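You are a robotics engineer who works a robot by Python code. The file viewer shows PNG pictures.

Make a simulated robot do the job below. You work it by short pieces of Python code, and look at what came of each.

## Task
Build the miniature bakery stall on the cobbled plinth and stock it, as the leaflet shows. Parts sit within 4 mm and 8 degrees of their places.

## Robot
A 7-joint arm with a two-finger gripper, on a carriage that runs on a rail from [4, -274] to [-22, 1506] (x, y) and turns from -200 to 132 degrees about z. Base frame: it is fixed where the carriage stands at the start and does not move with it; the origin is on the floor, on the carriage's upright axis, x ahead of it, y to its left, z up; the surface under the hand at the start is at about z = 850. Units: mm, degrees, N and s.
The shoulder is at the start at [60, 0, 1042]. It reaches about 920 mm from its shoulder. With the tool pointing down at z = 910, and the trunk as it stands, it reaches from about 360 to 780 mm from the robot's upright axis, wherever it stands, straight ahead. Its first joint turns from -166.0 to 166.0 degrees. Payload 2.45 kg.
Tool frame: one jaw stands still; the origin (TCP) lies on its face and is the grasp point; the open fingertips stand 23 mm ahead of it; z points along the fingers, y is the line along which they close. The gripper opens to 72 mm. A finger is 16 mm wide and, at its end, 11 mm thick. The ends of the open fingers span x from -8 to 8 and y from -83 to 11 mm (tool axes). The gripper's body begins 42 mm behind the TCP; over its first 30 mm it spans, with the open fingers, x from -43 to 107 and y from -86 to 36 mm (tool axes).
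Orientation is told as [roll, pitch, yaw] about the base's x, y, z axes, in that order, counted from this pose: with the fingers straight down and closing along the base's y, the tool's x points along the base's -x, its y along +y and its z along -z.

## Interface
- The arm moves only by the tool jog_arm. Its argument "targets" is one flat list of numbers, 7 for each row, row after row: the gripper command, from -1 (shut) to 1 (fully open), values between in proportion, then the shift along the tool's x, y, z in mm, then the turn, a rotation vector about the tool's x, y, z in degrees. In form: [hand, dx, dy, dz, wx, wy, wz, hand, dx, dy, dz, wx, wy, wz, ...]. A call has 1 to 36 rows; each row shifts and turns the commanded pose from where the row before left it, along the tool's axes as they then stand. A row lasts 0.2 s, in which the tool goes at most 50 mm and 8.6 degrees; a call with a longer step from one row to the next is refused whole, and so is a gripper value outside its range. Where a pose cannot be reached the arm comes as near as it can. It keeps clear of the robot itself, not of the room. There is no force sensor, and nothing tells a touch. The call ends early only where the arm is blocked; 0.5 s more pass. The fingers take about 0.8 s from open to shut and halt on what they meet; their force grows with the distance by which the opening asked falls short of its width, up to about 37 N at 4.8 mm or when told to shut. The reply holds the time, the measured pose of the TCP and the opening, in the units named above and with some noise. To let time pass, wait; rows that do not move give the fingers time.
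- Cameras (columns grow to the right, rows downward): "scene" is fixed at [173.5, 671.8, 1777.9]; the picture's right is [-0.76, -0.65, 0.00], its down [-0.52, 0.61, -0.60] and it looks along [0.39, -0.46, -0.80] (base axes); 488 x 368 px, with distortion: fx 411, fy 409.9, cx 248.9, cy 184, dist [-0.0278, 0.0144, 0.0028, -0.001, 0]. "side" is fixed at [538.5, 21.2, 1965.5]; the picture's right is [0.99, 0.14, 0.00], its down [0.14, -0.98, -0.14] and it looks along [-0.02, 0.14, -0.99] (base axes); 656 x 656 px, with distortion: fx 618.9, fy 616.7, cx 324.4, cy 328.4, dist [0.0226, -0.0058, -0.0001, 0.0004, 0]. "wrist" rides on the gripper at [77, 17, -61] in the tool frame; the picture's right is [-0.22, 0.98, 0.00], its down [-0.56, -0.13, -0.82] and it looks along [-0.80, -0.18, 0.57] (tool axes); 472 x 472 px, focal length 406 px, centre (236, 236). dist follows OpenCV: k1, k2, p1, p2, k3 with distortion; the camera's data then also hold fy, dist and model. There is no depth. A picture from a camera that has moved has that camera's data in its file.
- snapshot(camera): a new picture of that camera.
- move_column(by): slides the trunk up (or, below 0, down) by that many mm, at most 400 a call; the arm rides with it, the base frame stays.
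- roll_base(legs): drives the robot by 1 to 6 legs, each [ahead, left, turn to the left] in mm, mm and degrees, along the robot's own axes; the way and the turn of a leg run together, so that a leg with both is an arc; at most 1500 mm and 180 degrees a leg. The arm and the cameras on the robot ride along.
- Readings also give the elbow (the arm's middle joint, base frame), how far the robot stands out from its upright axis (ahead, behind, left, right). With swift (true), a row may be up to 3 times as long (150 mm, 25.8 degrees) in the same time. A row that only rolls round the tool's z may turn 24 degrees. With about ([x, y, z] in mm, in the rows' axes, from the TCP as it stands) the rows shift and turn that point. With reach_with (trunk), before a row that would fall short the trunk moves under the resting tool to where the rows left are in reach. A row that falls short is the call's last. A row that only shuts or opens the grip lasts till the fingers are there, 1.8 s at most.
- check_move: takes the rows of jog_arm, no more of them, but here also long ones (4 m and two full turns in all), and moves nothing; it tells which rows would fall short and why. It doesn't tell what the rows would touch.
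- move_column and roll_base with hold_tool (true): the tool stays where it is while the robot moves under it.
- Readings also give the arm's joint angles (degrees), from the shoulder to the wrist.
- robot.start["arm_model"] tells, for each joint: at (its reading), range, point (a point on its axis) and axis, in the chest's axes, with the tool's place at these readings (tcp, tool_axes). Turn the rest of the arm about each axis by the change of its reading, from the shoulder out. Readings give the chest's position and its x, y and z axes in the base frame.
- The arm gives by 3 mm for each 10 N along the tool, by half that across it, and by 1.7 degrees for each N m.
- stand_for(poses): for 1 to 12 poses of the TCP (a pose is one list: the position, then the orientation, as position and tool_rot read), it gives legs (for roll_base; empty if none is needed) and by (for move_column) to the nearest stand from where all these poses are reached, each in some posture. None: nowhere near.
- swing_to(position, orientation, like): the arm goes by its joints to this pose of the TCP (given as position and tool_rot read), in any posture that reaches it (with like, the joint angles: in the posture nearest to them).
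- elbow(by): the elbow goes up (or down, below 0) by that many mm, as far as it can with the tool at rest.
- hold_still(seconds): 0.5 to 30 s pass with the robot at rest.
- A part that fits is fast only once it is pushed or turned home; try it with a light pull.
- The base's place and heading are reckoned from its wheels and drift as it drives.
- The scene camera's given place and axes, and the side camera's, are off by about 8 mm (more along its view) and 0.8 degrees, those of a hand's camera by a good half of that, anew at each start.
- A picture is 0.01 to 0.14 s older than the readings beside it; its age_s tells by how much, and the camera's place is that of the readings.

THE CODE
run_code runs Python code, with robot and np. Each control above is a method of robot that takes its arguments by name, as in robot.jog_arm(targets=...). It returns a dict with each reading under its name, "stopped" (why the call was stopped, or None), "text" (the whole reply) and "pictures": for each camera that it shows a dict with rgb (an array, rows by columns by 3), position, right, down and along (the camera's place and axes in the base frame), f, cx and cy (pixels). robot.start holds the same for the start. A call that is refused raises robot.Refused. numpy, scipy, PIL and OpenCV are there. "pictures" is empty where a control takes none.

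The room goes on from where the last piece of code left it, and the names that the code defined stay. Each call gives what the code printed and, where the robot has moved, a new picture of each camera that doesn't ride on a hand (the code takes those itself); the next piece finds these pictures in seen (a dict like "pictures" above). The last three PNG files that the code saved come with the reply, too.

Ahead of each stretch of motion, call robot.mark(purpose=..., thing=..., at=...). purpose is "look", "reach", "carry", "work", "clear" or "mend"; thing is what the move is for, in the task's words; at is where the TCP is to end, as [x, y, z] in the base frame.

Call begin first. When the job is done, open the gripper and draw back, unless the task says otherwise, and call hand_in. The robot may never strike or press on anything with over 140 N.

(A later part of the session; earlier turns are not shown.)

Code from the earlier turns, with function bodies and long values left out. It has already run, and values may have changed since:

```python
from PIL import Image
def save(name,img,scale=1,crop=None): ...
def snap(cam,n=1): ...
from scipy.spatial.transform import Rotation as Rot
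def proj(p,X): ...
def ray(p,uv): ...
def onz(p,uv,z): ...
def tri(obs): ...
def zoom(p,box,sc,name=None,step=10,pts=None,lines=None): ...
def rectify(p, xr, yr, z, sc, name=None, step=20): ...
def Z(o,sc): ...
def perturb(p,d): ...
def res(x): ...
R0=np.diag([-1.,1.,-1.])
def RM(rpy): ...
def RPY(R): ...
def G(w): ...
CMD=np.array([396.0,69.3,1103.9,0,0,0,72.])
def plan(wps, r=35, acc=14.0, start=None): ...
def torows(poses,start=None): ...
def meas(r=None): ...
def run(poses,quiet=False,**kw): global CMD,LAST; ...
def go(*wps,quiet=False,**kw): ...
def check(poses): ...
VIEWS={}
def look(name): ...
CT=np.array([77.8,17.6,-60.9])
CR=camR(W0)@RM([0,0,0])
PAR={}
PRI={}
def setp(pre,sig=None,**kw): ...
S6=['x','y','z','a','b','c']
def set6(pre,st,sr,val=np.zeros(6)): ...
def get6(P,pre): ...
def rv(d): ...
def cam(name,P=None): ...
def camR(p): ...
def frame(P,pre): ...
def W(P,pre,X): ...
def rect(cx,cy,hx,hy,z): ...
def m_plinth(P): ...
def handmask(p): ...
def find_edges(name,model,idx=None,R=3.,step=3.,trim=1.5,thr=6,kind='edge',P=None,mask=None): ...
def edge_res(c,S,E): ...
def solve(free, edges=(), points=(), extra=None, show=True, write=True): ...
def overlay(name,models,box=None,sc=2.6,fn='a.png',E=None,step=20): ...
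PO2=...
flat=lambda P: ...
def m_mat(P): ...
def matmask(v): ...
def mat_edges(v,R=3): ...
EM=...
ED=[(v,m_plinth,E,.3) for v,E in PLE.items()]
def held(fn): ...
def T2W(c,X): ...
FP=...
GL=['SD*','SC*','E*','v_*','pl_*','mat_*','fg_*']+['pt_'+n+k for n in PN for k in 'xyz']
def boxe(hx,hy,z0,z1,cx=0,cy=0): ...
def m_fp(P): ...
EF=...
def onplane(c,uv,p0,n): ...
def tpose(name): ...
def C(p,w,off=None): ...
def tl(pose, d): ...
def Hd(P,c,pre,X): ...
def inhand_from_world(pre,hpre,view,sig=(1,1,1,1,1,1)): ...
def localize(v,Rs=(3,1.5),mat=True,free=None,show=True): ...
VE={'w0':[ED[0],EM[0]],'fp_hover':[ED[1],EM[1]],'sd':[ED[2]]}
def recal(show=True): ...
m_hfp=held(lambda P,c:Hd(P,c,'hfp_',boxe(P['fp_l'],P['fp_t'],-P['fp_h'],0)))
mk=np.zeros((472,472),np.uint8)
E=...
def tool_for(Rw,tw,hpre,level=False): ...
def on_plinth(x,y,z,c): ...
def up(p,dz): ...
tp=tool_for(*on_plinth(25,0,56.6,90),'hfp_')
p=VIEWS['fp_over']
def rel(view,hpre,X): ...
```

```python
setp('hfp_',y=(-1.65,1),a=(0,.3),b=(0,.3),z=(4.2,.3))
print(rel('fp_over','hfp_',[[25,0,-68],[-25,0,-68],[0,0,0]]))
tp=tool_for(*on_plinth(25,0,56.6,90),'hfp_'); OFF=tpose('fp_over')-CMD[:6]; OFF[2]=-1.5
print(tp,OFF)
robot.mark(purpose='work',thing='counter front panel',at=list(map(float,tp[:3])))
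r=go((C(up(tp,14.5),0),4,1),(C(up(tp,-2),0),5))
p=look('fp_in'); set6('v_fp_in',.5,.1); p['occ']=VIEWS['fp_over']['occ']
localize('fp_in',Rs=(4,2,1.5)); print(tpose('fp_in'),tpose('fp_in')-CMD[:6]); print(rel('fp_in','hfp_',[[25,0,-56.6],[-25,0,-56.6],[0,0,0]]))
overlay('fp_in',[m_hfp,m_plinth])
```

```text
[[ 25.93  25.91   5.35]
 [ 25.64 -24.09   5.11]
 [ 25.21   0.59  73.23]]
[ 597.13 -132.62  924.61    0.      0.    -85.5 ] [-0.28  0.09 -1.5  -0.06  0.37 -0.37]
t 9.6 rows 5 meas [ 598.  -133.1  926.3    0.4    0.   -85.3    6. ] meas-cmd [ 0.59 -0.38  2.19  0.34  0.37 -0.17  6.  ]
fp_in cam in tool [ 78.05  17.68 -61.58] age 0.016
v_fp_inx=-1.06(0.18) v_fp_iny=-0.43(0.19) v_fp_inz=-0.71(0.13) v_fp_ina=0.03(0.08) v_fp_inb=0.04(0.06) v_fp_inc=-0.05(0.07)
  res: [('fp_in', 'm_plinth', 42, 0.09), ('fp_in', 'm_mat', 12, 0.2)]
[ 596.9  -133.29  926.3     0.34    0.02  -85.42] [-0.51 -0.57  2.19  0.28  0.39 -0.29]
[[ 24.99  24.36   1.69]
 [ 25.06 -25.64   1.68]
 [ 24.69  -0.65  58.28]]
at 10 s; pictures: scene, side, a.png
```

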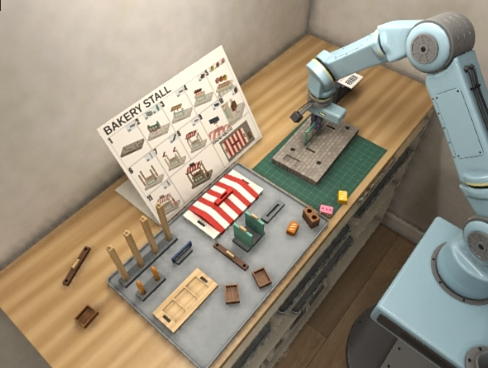

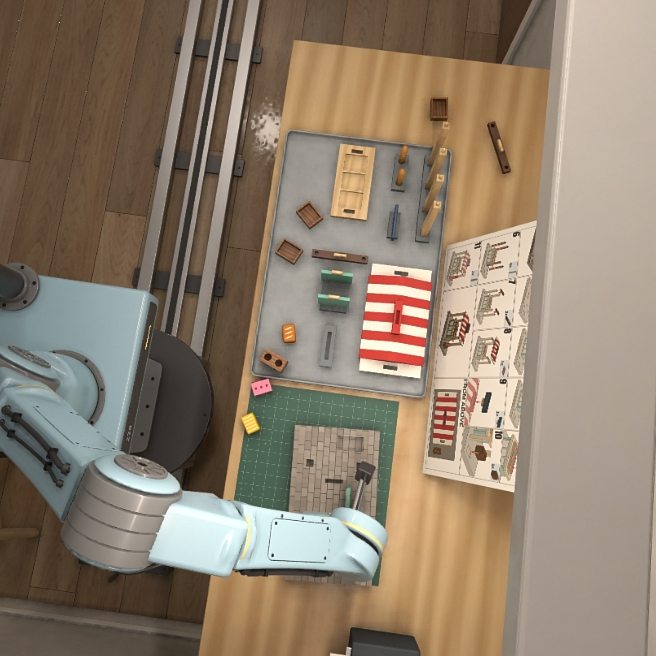

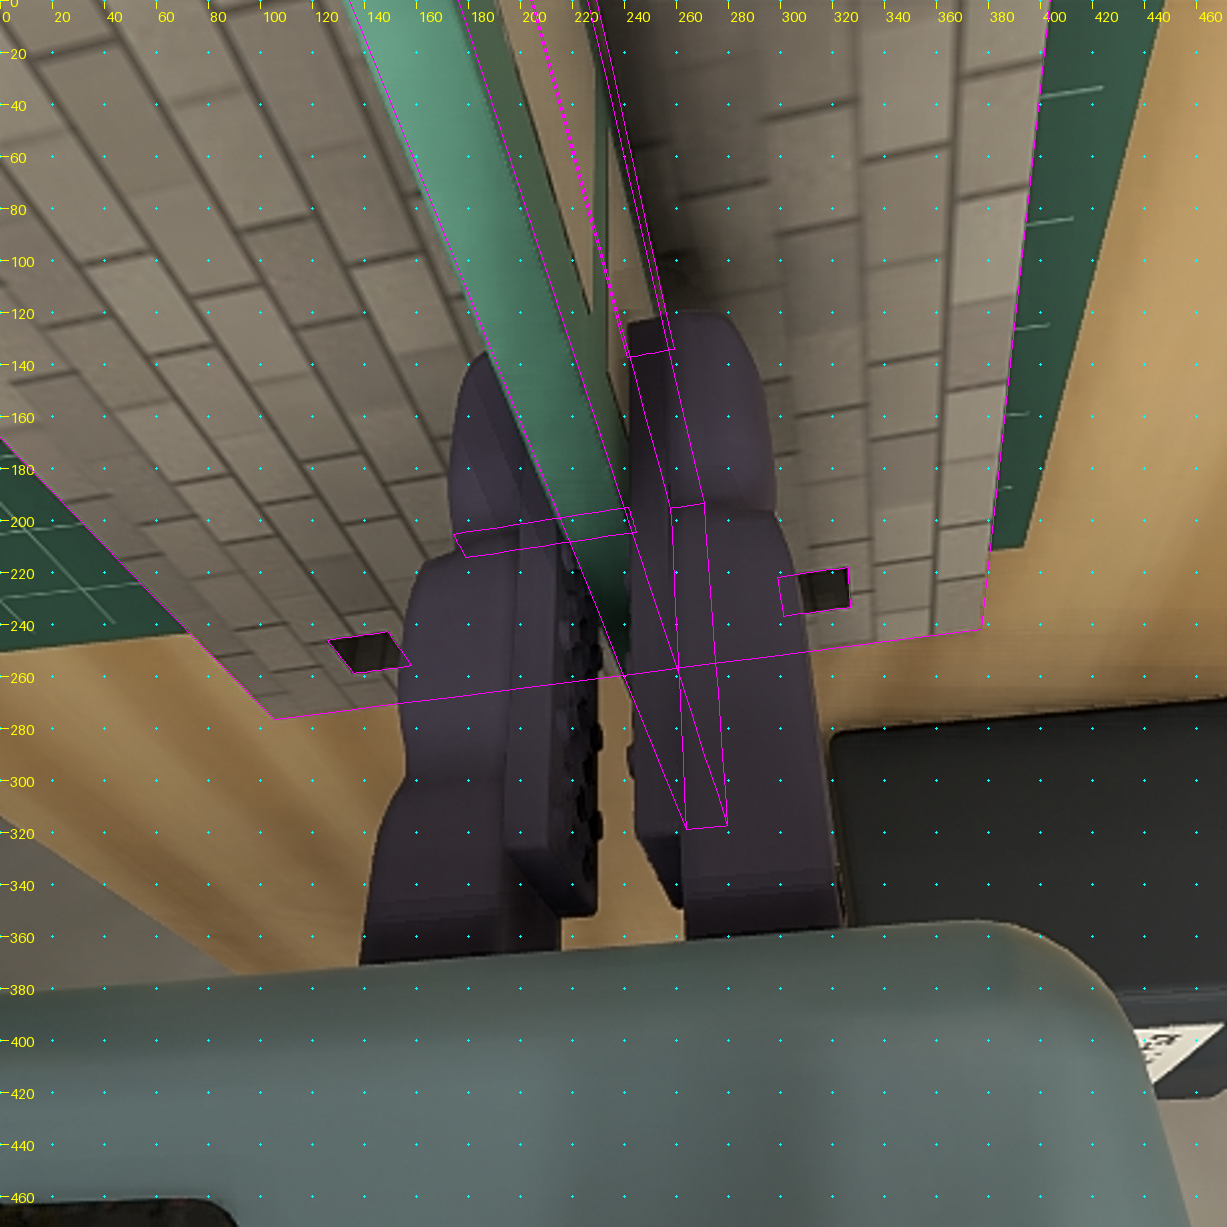

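```python
def relook(n,occ=None,Rs=(3,1.5),mat=True,keep=False):
    p=look(n); set6('v_'+n,.6,.1)
    if occ is not None: p['occ']=occ
    localize(n,Rs=Rs,mat=mat,show=False); print('  true',tpose(n),'true-cmd',tpose(n)-CMD[:6],'v',get6(PAR,'v_'+n))
    if not keep: VE.pop(n)
    return p
OCC=VIEWS['fp_over']['occ']
r=go((up(CMD,-4.5),3))
relook('fp_in2',OCC); print(rel('fp_in2','hfp_',[[25,0,-56.6],[-25,0,-56.6],[0,0,0]]))
a=zoom(VIEWS['fp_in'],(120,0,290,140),4); b=zoom(VIEWS['fp_in2'],(120,0,290,140),4)
Image.fromarray(np.hstack([np.array(a),np.array(b)])).save('a.png')
```

```text
t 10.2 rows 2 meas [ 598.1 -133.   926.3    0.4    0.   -85.3    6. ] meas-cmd [ 0.69 -0.28  6.69  0.34  0.37 -0.17  6.  ]
fp_in2 cam in tool [ 78.05  17.68 -61.48] age 0.016
  true [ 596.89 -133.22  926.26    0.3     0.02  -85.42] true-cmd [-0.51 -0.5   6.65  0.23  0.39 -0.29] v [-1.07 -0.47 -0.65  0.02  0.05 -0.03]
[[ 24.95  24.44   1.65]
 [ 25.02 -25.56   1.64]
 [ 24.69  -0.58  58.24]]
at 10 s; pictures: scene, side, a.png
```

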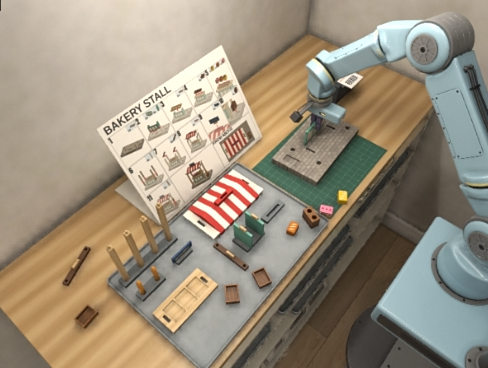

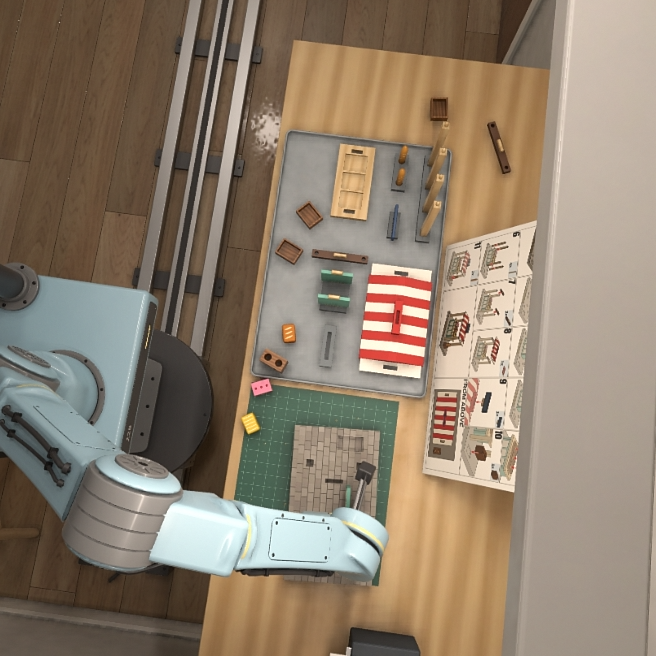

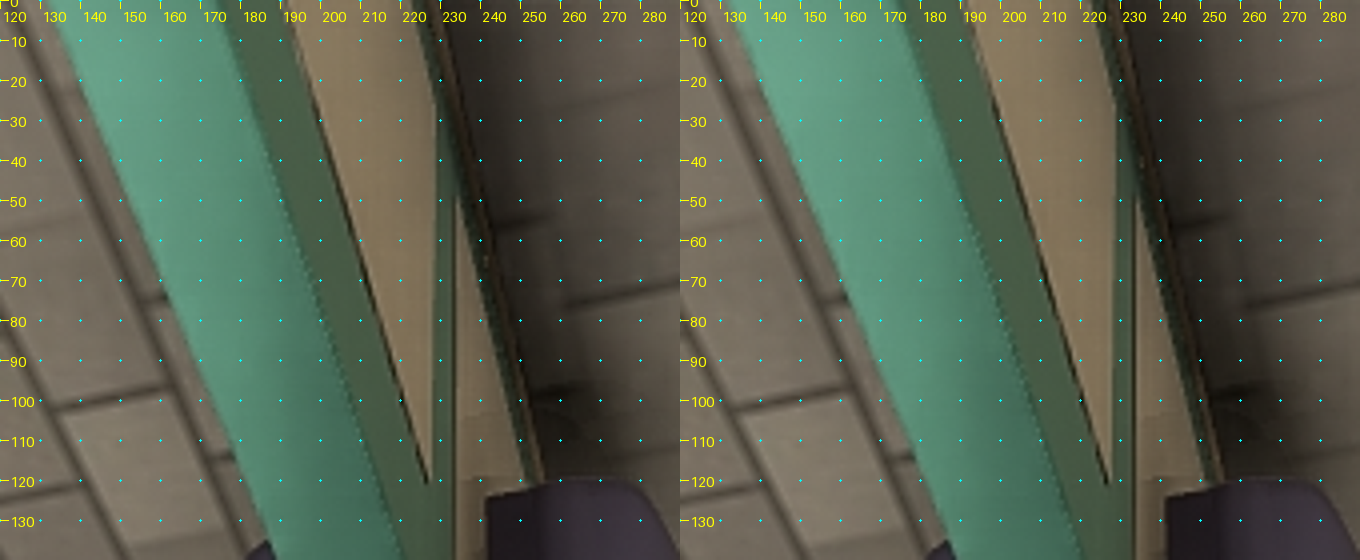

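```python
q=CMD.copy(); q[2]=930.5
r=go((q,6))
relook('fp_pull',OCC); print(rel('fp_pull','hfp_',[[25,0,-56.6],[-25,0,-56.6],[0,0,0]]))
```

```text
t 11.1 rows 2 meas [ 599.  -132.2  929.1    0.3   -0.3  -85.3    6. ] meas-cmd [ 1.59  0.52 -1.4   0.24  0.07 -0.17  6.  ]
fp_pull cam in tool [ 77.95  16.18 -60.33] age 0.034
  true [ 596.81 -132.22  929.05    0.16   -0.31  -85.42] true-cmd [-0.6   0.49 -1.45  0.1   0.06 -0.29] v [-0.56 -0.05  0.49 -0.01  0.05 -0.04]
[[ 24.82  25.14   4.29]
 [ 24.89 -24.86   4.56]
 [ 24.69   0.44  61.02]]
at 11 s; pictures: scene, side
```

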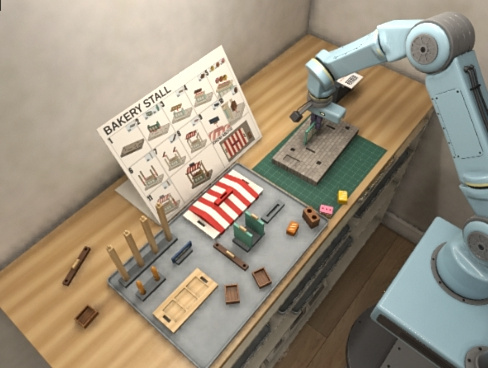

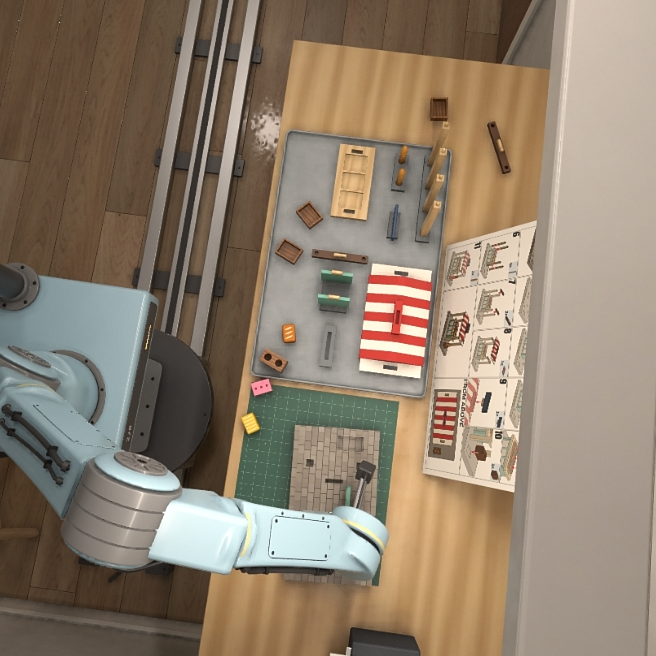

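```python
robot.mark(purpose='work',thing='counter front panel',at=list(map(float,tp[:3])))
q=CMD.copy(); q[2]=941.5; q2=q.copy(); q2[2]=925; q3=q.copy(); q3[2]=914
r=run(np.vstack([plan([(q,8)]),plan([(q2,6,0),(q3,4)],start=q)]))
relook('fp_in3',OCC); print(rel('fp_in3','hfp_',[[25,0,-56.6],[-25,0,-56.6],[0,0,0]]))
q[2]=930; r=go((q,8))
relook('fp_pull2',OCC); print(rel('fp_pull2','hfp_',[[25,0,-56.6],[-25,0,-56.6],[0,0,0]]))
Image.fromarray(np.hstack([np.array(zoom(VIEWS[n],(205,0,265,130),7)) for n in('fp_in2','fp_in3','fp_pull2')])).save('a.png')
```

```text
t 13.1 rows 8 meas [ 598.6 -133.1  925.4    0.5   -0.4  -85.4    6. ] meas-cmd [ 1.19 -0.38 11.4   0.44 -0.03 -0.27  6.  ]
fp_in3 cam in tool [ 77.25  16.41 -60.7 ] age 0.035
  true [ 596.81 -133.25  925.15    0.39   -0.33  -85.45] true-cmd [-0.6  -0.53 11.15  0.32  0.04 -0.32] v [-0.55  0.43  0.02  0.01  0.08 -0.01]
[[ 24.96  24.1    0.38]
 [ 25.01 -25.9    0.67]
 [ 24.6   -0.58  57.12]]
t 14.1 rows 3 meas [ 597.7 -133.8  928.5    0.4   -0.3  -85.4    6. ] meas-cmd [ 0.29 -1.08 -1.5   0.34  0.07 -0.27  6.  ]
fp_pull2 cam in tool [ 78.7   17.11 -60.29] age 0.036
  true [ 596.63 -133.02  927.54    0.34   -0.38  -85.46] true-cmd [-0.78 -0.31 -2.46  0.28 -0.   -0.34] v [-0.43  0.03 -0.51  0.03  0.05  0.  ]
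[[ 24.76  24.3    2.75]
 [ 24.8  -25.7    3.08]
 [ 24.44  -0.34  59.51]]
at 14 s; pictures: scene, side, a.png
```

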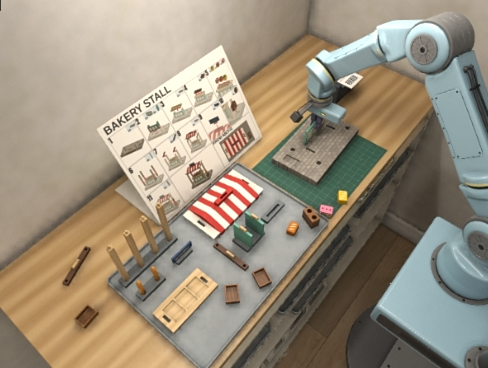

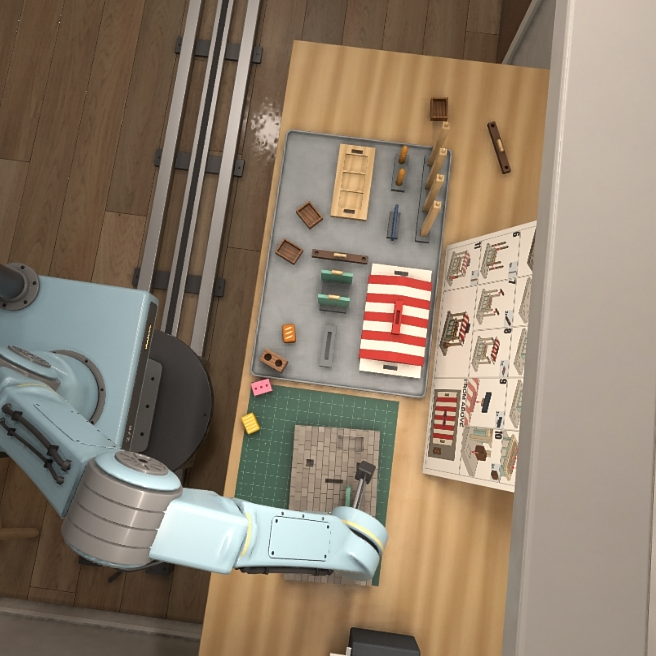

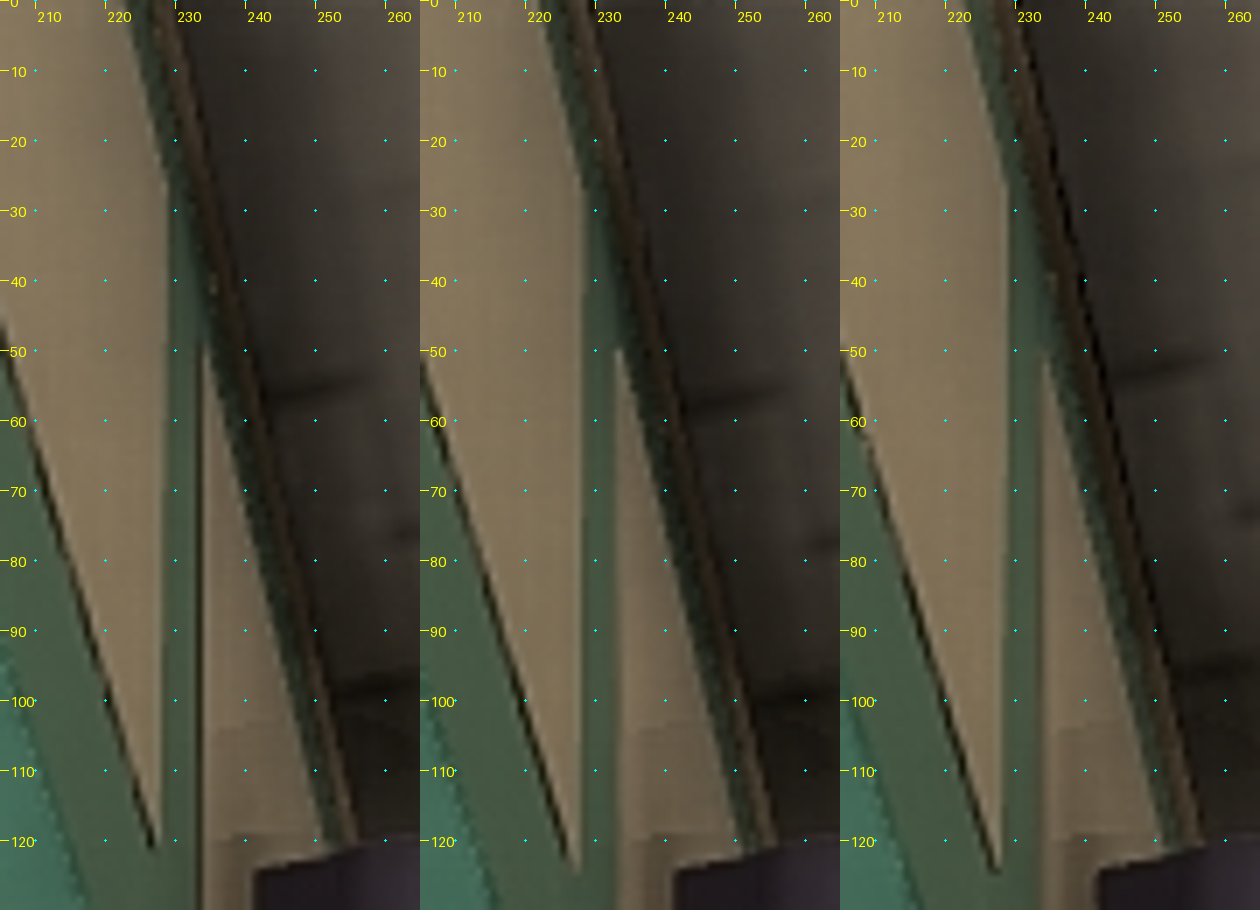

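```python
robot.mark(purpose='work',thing='counter front panel',at=[596.8,-133,925.2])
q=CMD.copy(); q[2]=924.5; ps=plan([(q,4)]); q=q.copy(); q[2]=926.5
run(np.vstack([ps,q]),quiet=False)
robot.mark(purpose='clear',thing='counter front panel',at=[599,-133,975])
q=CMD.copy(); q[6]=16; run([q],quiet=True)
robot.mark(purpose='reach',thing='counter side panel',at=[520.5,243,920])
a=tl(CMD,[0,2.5,-6]); b=up(a,55)
r=go((a,8,3),(b,30,25),([510,200,995,0,0,-12,22],46,30),([505,246,975,0,0,.8,22],30))
p=look('sp1_hover'); set6('v_sp1_hover',.6,.1)
setp('sp_',l=(28.2,1),t=(2.85,.2),h=(58,.5),tl=(10,1),th=(7,1),tt=(2.85,.3))
setp('sp1_',x=(520.5,2),y=(240,2),z=(924,.5),c=(.7,1),a=(0,.7)); setp('sp2_',x=(520.1,2),y=(284.5,2),z=(924,.5),c=(.7,1),a=(0,.7))
def sp_loc(P): return boxe(P['sp_l'],P['sp_t'],-P['sp_h'],0)+boxe(P['sp_tl'],P['sp_tt'],0,P['sp_th'])
def m_sp1(P): return W(P,'sp1_',sp_loc(P))
def m_sp2(P): return W(P,'sp2_',sp_loc(P))
overlay('sp1_hover',[m_sp1,m_sp2]); zoom(p,(150,0,330,200),6,'b.png')
```

```text
t 14.9 rows 3 meas [ 598.2 -133.2  924.9    0.3   -0.4  -85.4    6. ] meas-cmd [ 0.79 -0.48 -1.6   0.24 -0.03 -0.27  6.  ]
t 19.1 rows 16 meas [503.1 245.5 977.2  -0.1  -0.2   0.7  22.6] meas-cmd [-1.9 -0.5  2.2 -0.1 -0.2 -0.1  0.6]
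sp1_hover cam in tool [ 75.97  18.23 -61.  ] age 0.023
at 19 s; pictures: scene, side, a.png, b.png
```

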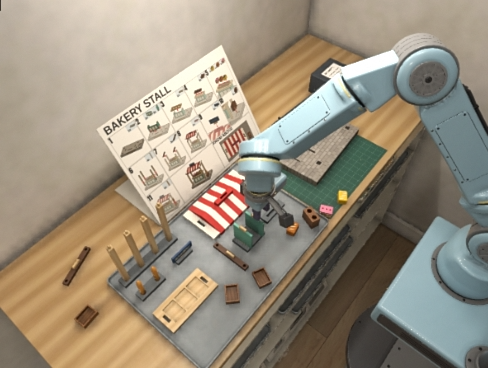

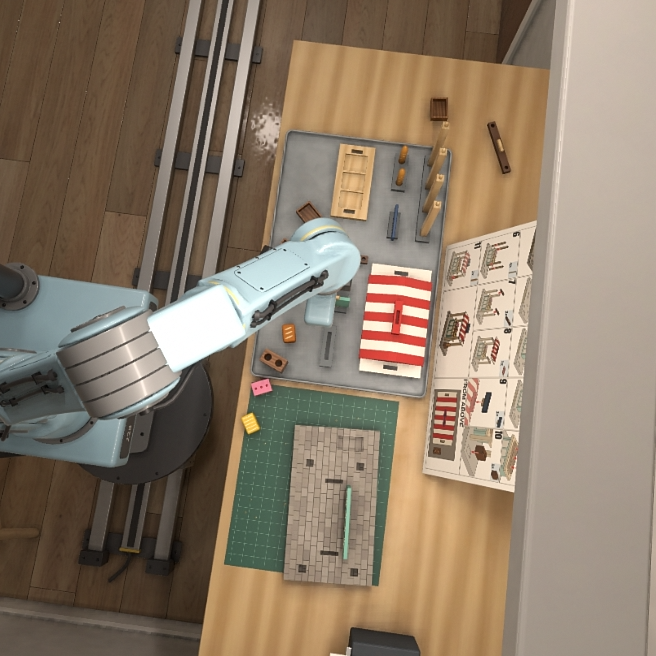

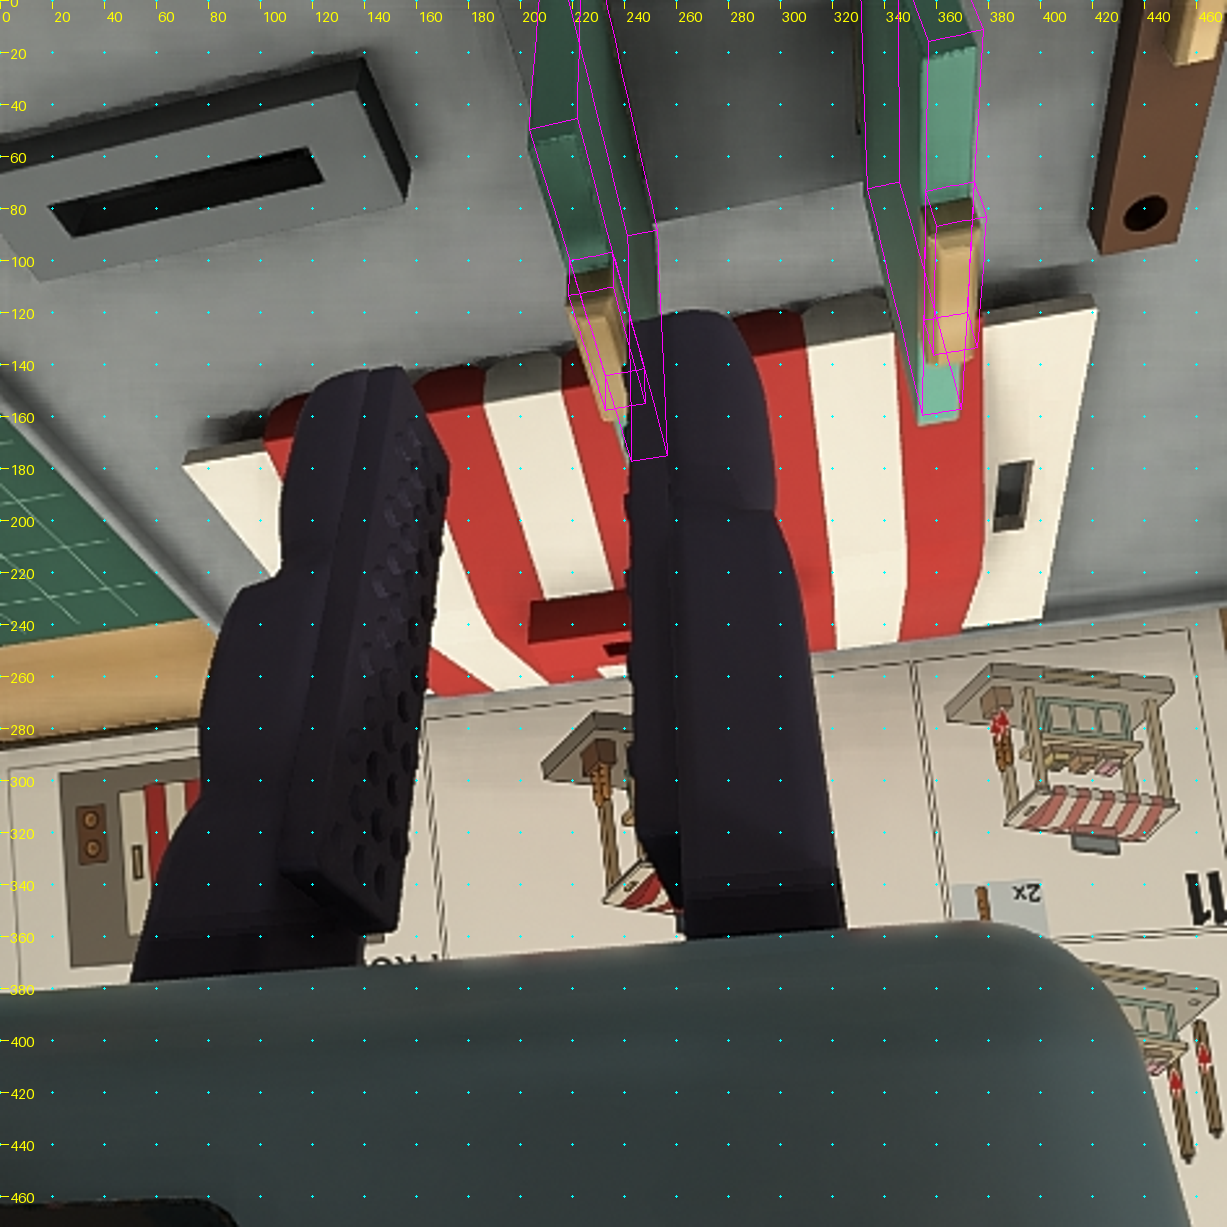

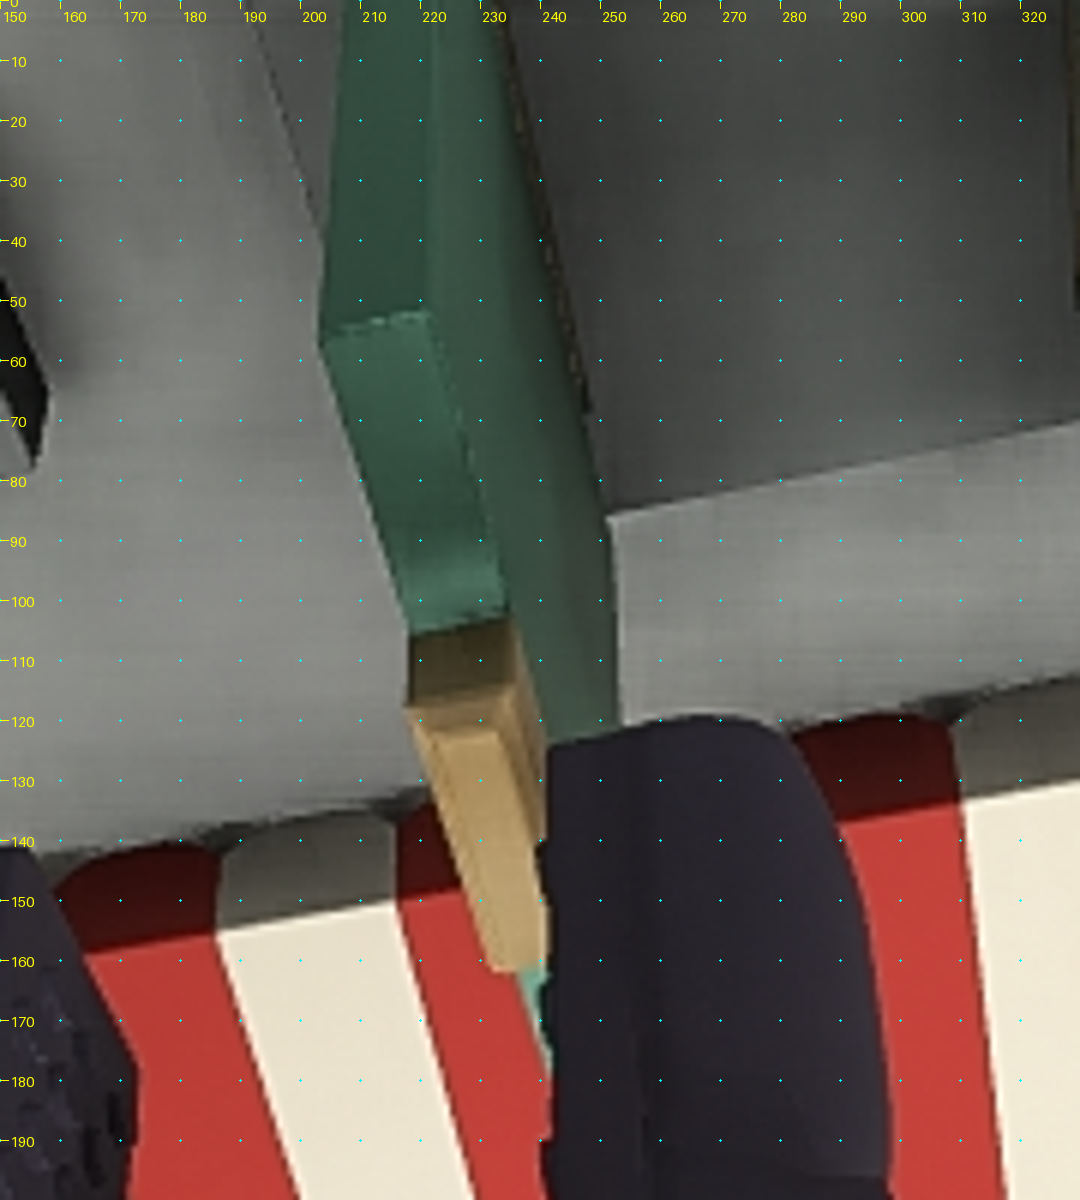

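```python
def avgprior(n):
    p=VIEWS[n]; Rt=camR(p).T@CR; pt=p['position']-Rt@CT
    d=(p['tcp'][:3]+RM(p['tcp'][3:6])@np.array([-.25,-.2,0])-pt)/2
    dr=np.degrees(Rot.from_matrix(RM(p['tcp'][3:6])@Rt.T).as_rotvec())*.3
    for k,v,s_ in zip(S6,np.r_[d,dr],[.45]*3+[.08]*3): PAR['v_'+n+k]=float(v); PRI['v_'+n+k]=(float(v),s_)
avgprior('sp1_hover')
v='sp1_hover'; PAR['sp1_x']+=1.5; PAR['sp2_x']+=1.5; PAR['sp_th']=6
VIEWS[v].pop('_m',None)
for R_ in(4,2):
    e1=find_edges(v,m_sp1,[0,2,3,6,8,9,10,15,19],R=R_); e2=find_edges(v,m_sp2,[0,1,2,3,4,9,11,15,19],R=R_)
    solve(['sp_l','sp_t','sp_tl','sp_th','sp1_*','sp2_*'],edges=[(v,m_sp1,e1,.3),(v,m_sp2,e2,.3)],show=R_==2)
overlay(v,[m_sp1,m_sp2],(180,0,400,200),6,E=np.vstack([e1,e2]))
save('b.png',VIEWS[v]['rgb'][::-1,::-1],7,(0,20,135,230))
print(tpose(v),tpose(v)-CMD[:6])
```

```text
sp_l=28.44(0.10) sp_t=2.96(0.03) sp_tl=9.91(0.07) sp_th=6.64(0.08) sp1_x=521.31(0.30) sp1_y=238.86(0.09) sp1_z=924.46(0.39) sp1_c=0.10(0.13) sp1_a=0.54(0.12) sp2_x=521.27(0.31) sp2_y=283.68(0.09) sp2_z=923.86(0.38) sp2_c=0.87(0.08) sp2_a=-0.13(0.09)
  res: [('sp1_hover', 'm_sp1', 114, 0.26), ('sp1_hover', 'm_sp2', 138, 0.2)]
[504.13 245.64 977.27  -0.14  -0.21   0.64] [-0.87 -0.36  2.27 -0.14 -0.21 -0.16]
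at 19 s; pictures: a.png, b.png
```

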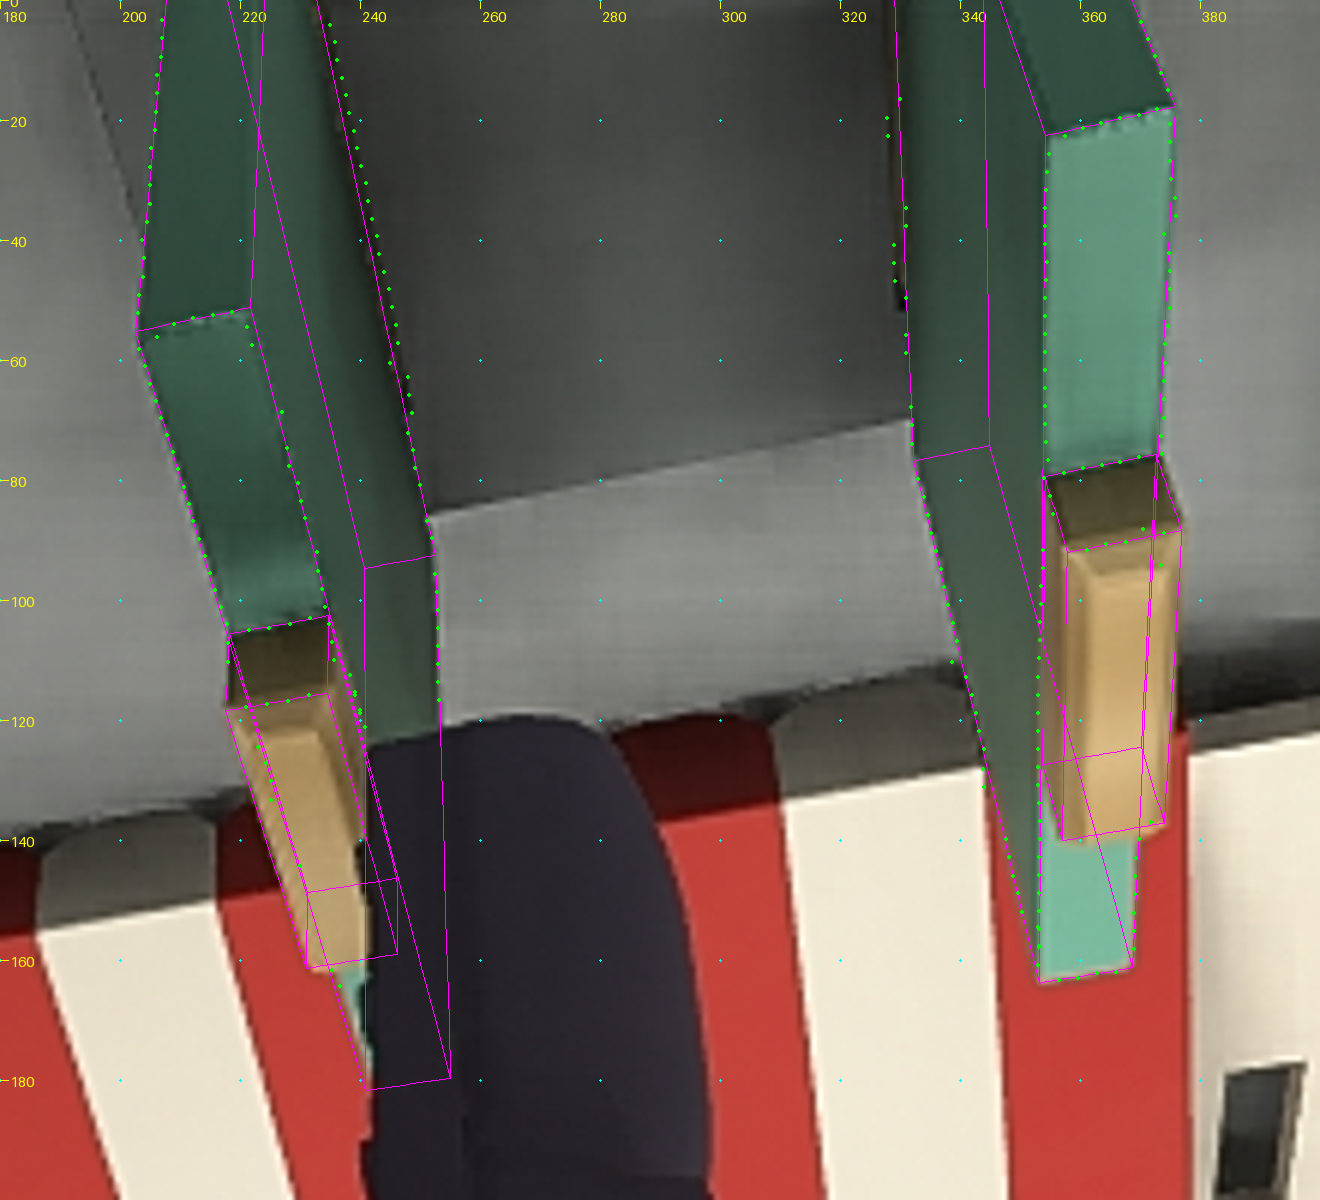

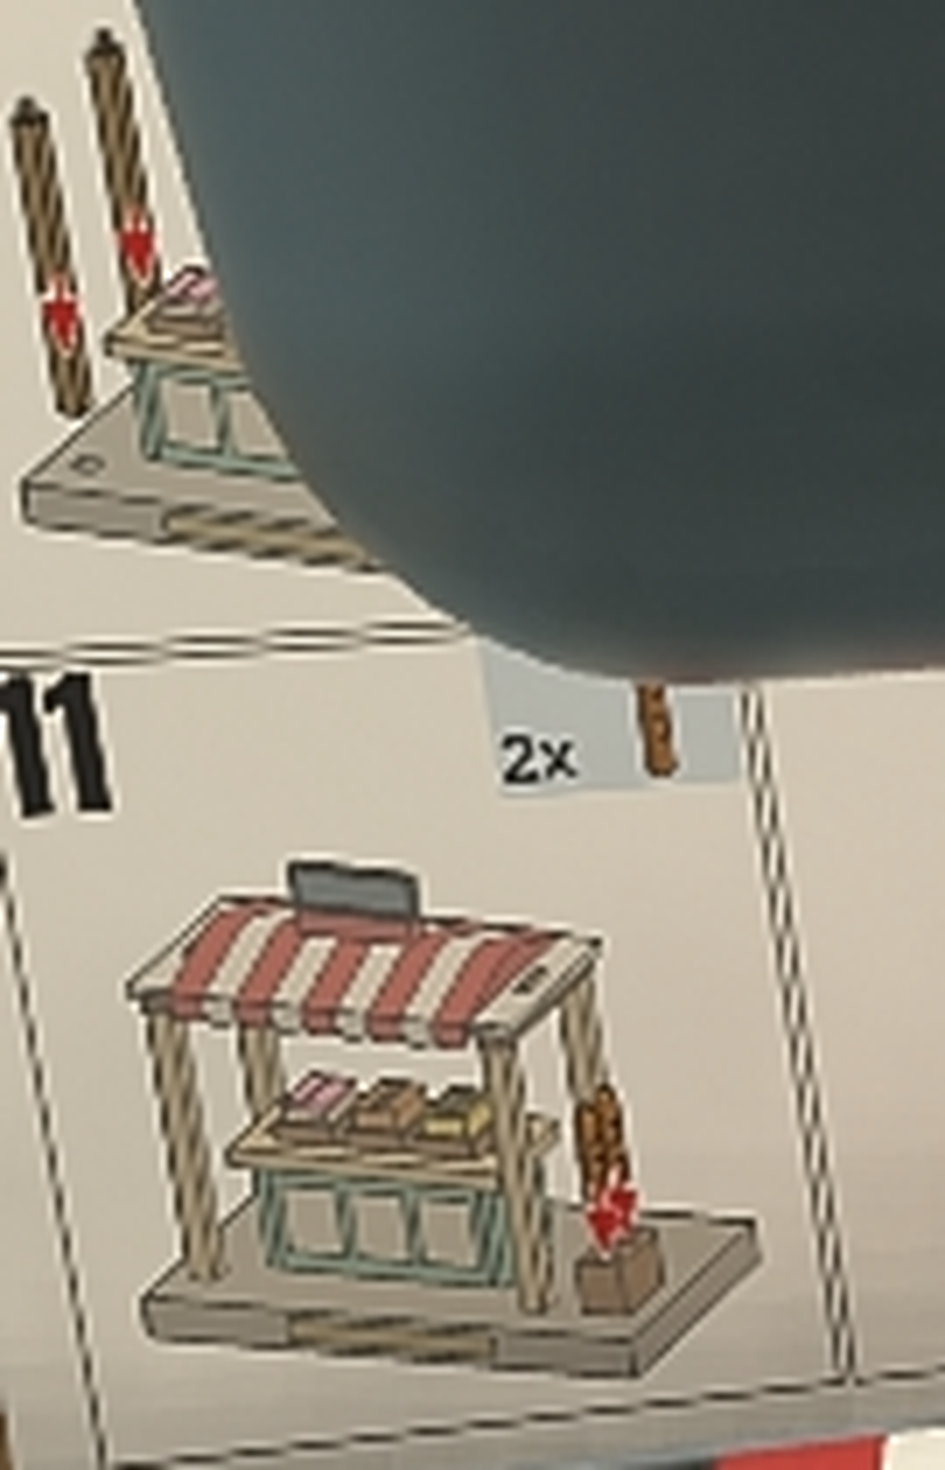

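```python
JAW=1.3
def offs(v): return tpose(v)-VIEWS[v]['cmd'][:6]
def grasp(gp,w_open,gap=2.5,w_end=0,down=14,vmax=25,off=None,pre=None):
    wp=[] if pre is None else pre
    ps=plan(wp+[(C(tl(gp,[0,gap,-down-16]),w_open,off),vmax,14),(C(tl(gp,[0,gap,-3]),w_open,off),14,3),(C(tl(gp,[0,.2,0]),w_open-2,off),6)])
    return run(np.vstack([ps,C(tl(gp,[0,.2,0]),w_end,off)]))
OFF=offs('sp1_hover'); OFF[2]=1
gp=tl([PAR['sp1_x'],PAR['sp1_y'],920,0,0,.5],[0,3-JAW,0])
robot.mark(purpose='reach',thing='counter side panel',at=list(map(float,gp[:3])))
r=grasp(gp,18,down=20)
p=look('sp1_grip'); avgprior('sp1_grip'); print(tpose('sp1_grip'),offs('sp1_grip'))
inhand_from_world('sp1_','hsp_','sp1_grip',sig=(2,2,2,.3,.4,.5))
m_hsp=held(lambda P,c:Hd(P,c,'hsp_',sp_loc(P)))
overlay('sp1_grip',[m_hsp,m_sp2])
```

```text
t 21.1 rows 6 meas [522.  240.5 918.6   0.3   0.1   0.7   6. ] meas-cmd [-0.16 -0.63 -0.4   0.16 -0.11  0.04  6.  ]
sp1_grip cam in tool [ 76.3   18.15 -61.47] age 0.025
[522.81 240.57 918.84   0.34   0.14   0.55] [ 0.65 -0.56 -0.16  0.21 -0.07 -0.11]
hsp_ [-1.53 -1.66  5.62  0.2  -0.14 -0.44]
at 21 s; pictures: scene, side, a.png
```

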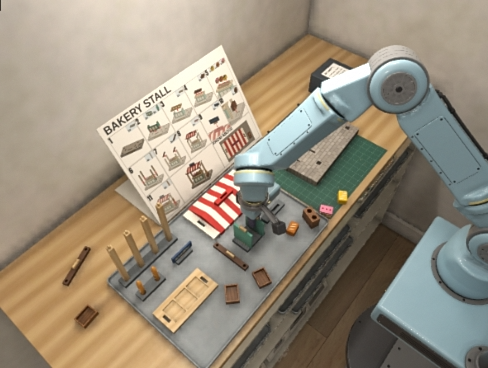

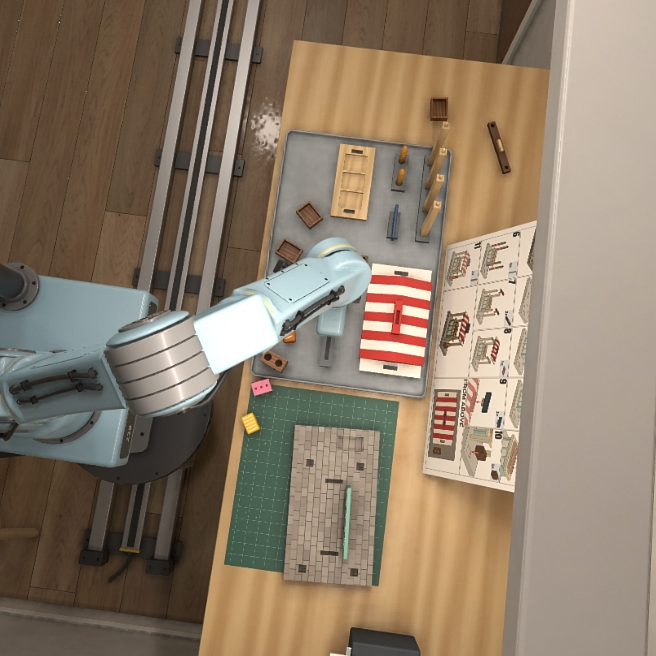

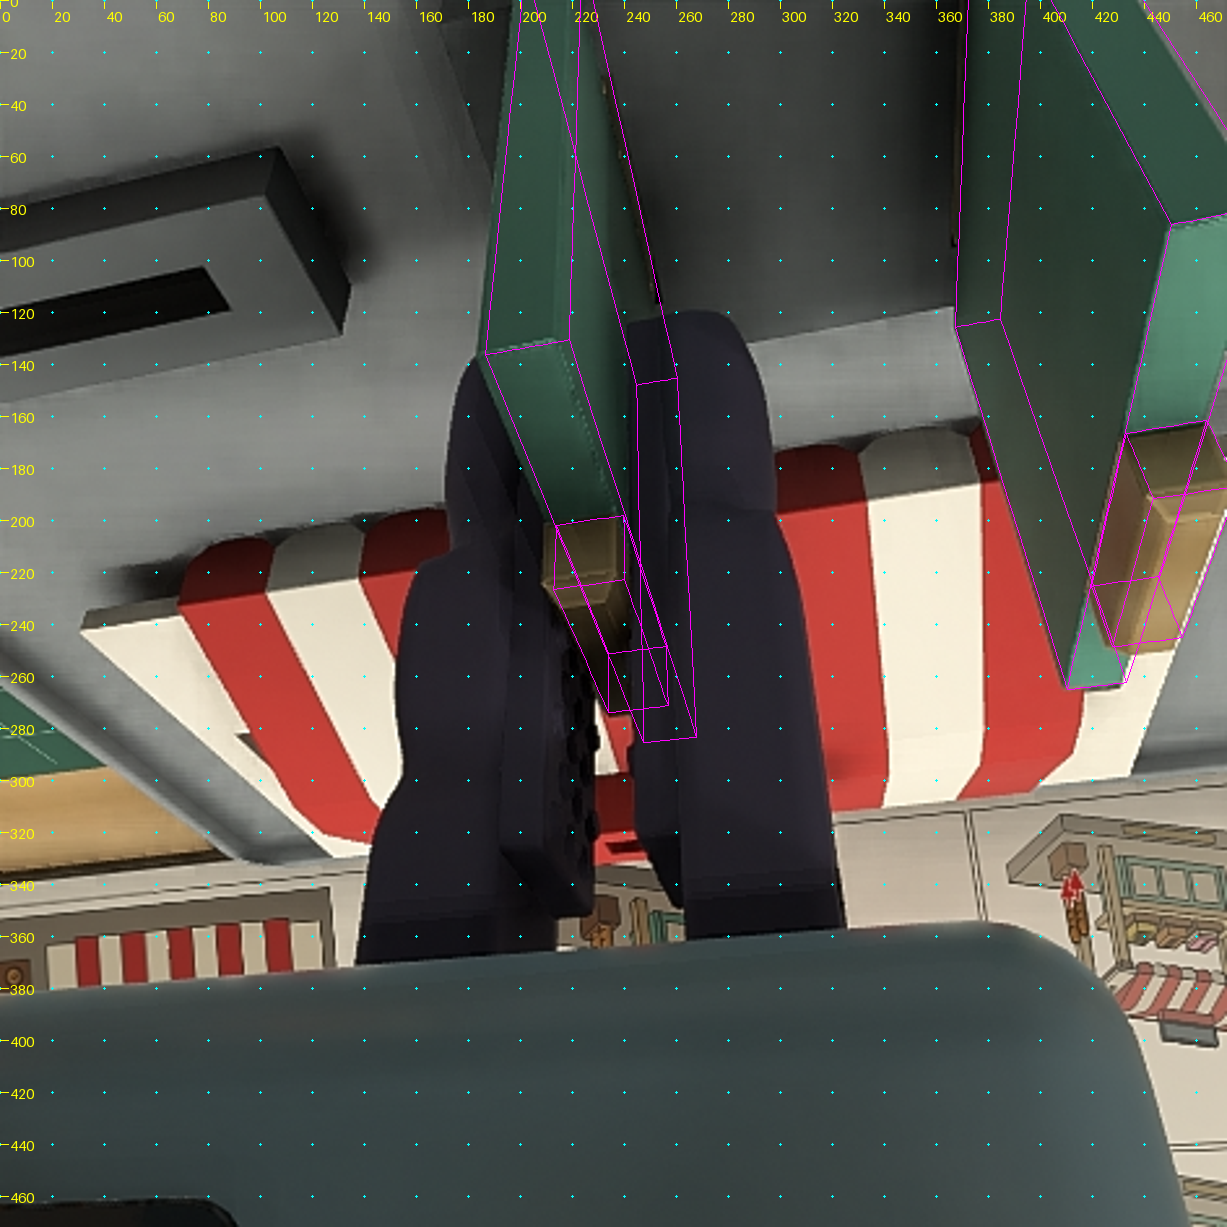

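```python
v='sp1_grip'; PAR['hsp_y']-=.6; setp('hsp_',a=(0,.3),c=(0,.4),b=(0,.3))
mk=np.zeros((472,472),np.uint8); mk[118:,240:]=1; mk[215:]=1; mk[:,300:]=1
for R_ in(3,1.5):
    e3=find_edges(v,m_hsp,[0,2,3,8,11,15,19],R=R_,mask=mk); e4=find_edges(v,m_sp2,[0,1,2,3,4,8,9,11,15,19],R=R_)
    e2=find_edges('sp1_hover',m_sp2,[0,1,2,3,9,11,15,19],R=2)
    solve(['sp_l','sp_t','sp_tl','sp_th','sp_h','hsp_*','sp2_*','v_sp1_*'],edges=[(v,m_hsp,e3,.3),(v,m_sp2,e4,.3),('sp1_hover',m_sp2,e2,.3)],show=R_<2)
overlay(v,[m_hsp,m_sp2],(170,0,472,290),4,'b.png',E=np.vstack([e3,e4]))
tp=tool_for(*on_plinth(0,-60,58,0),'hsp_'); print(tp)
OFF=np.array([-.5,0,-2,0,0,-.2])
robot.mark(purpose='carry',thing='counter side panel',at=list(map(float,tp[:3])))
r=go((up(CMD,22),14,0),(up(CMD,95),35,35),(C(up(tl(tp,[0,-4,0]),92),0),46,35),(C(up(tl(tp,[0,-3,0]),40),0),25,8),(C(up(tl(tp,[0,-.5,0]),19),0),12))
p=look('sp1_over'); avgprior('sp1_over')
setp('fpp_',x=(25,.5),y=(0,.5),z=(58,1),a=(0,1),c=(90,.5))
def m_fpp(P): return W(P,'pl_',W(P,'fpp_',boxe(P['fp_l'],P['fp_t'],-P['fpp_z'],0)))
overlay('sp1_over',[m_hsp,m_plinth,m_fpp])
```

```text
sp_l=28.44(0.14) sp_t=2.88(0.02) sp_h=58.26(0.37) sp_tl=9.87(0.07) sp_th=6.71(0.05) sp2_x=521.24(0.50) sp2_y=283.63(0.34) sp2_z=924.05(0.40) sp2_c=0.82(0.08) sp2_a=-0.08(0.09) hsp_x=-2.97(0.42) hsp_y=-1.84(0.12) hsp_z=6.99(0.34) hsp_a=0.02(0.12) hsp_b=-0.21(0.23) hsp_c=-0.27(0.19)
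  res: [('sp1_grip', '<lambda>', 102, 0.27), ('sp1_grip', 'm_sp2', 193, 0.21), ('sp1_hover', 'm_sp2', 122, 0.21)]
[ 577.71 -191.01  923.21   -0.02    0.21    4.54]
t 25.2 rows 18 meas [ 579.2 -190.6  942.9   -0.1    0.     4.7    6. ] meas-cmd [ 0.95  0.91 -1.31 -0.08 -0.21 -0.04  6.  ]
sp1_over cam in tool [ 76.19  16.59 -60.63] age 0.045
at 25 s; pictures: scene, side, b.png, a.png
```

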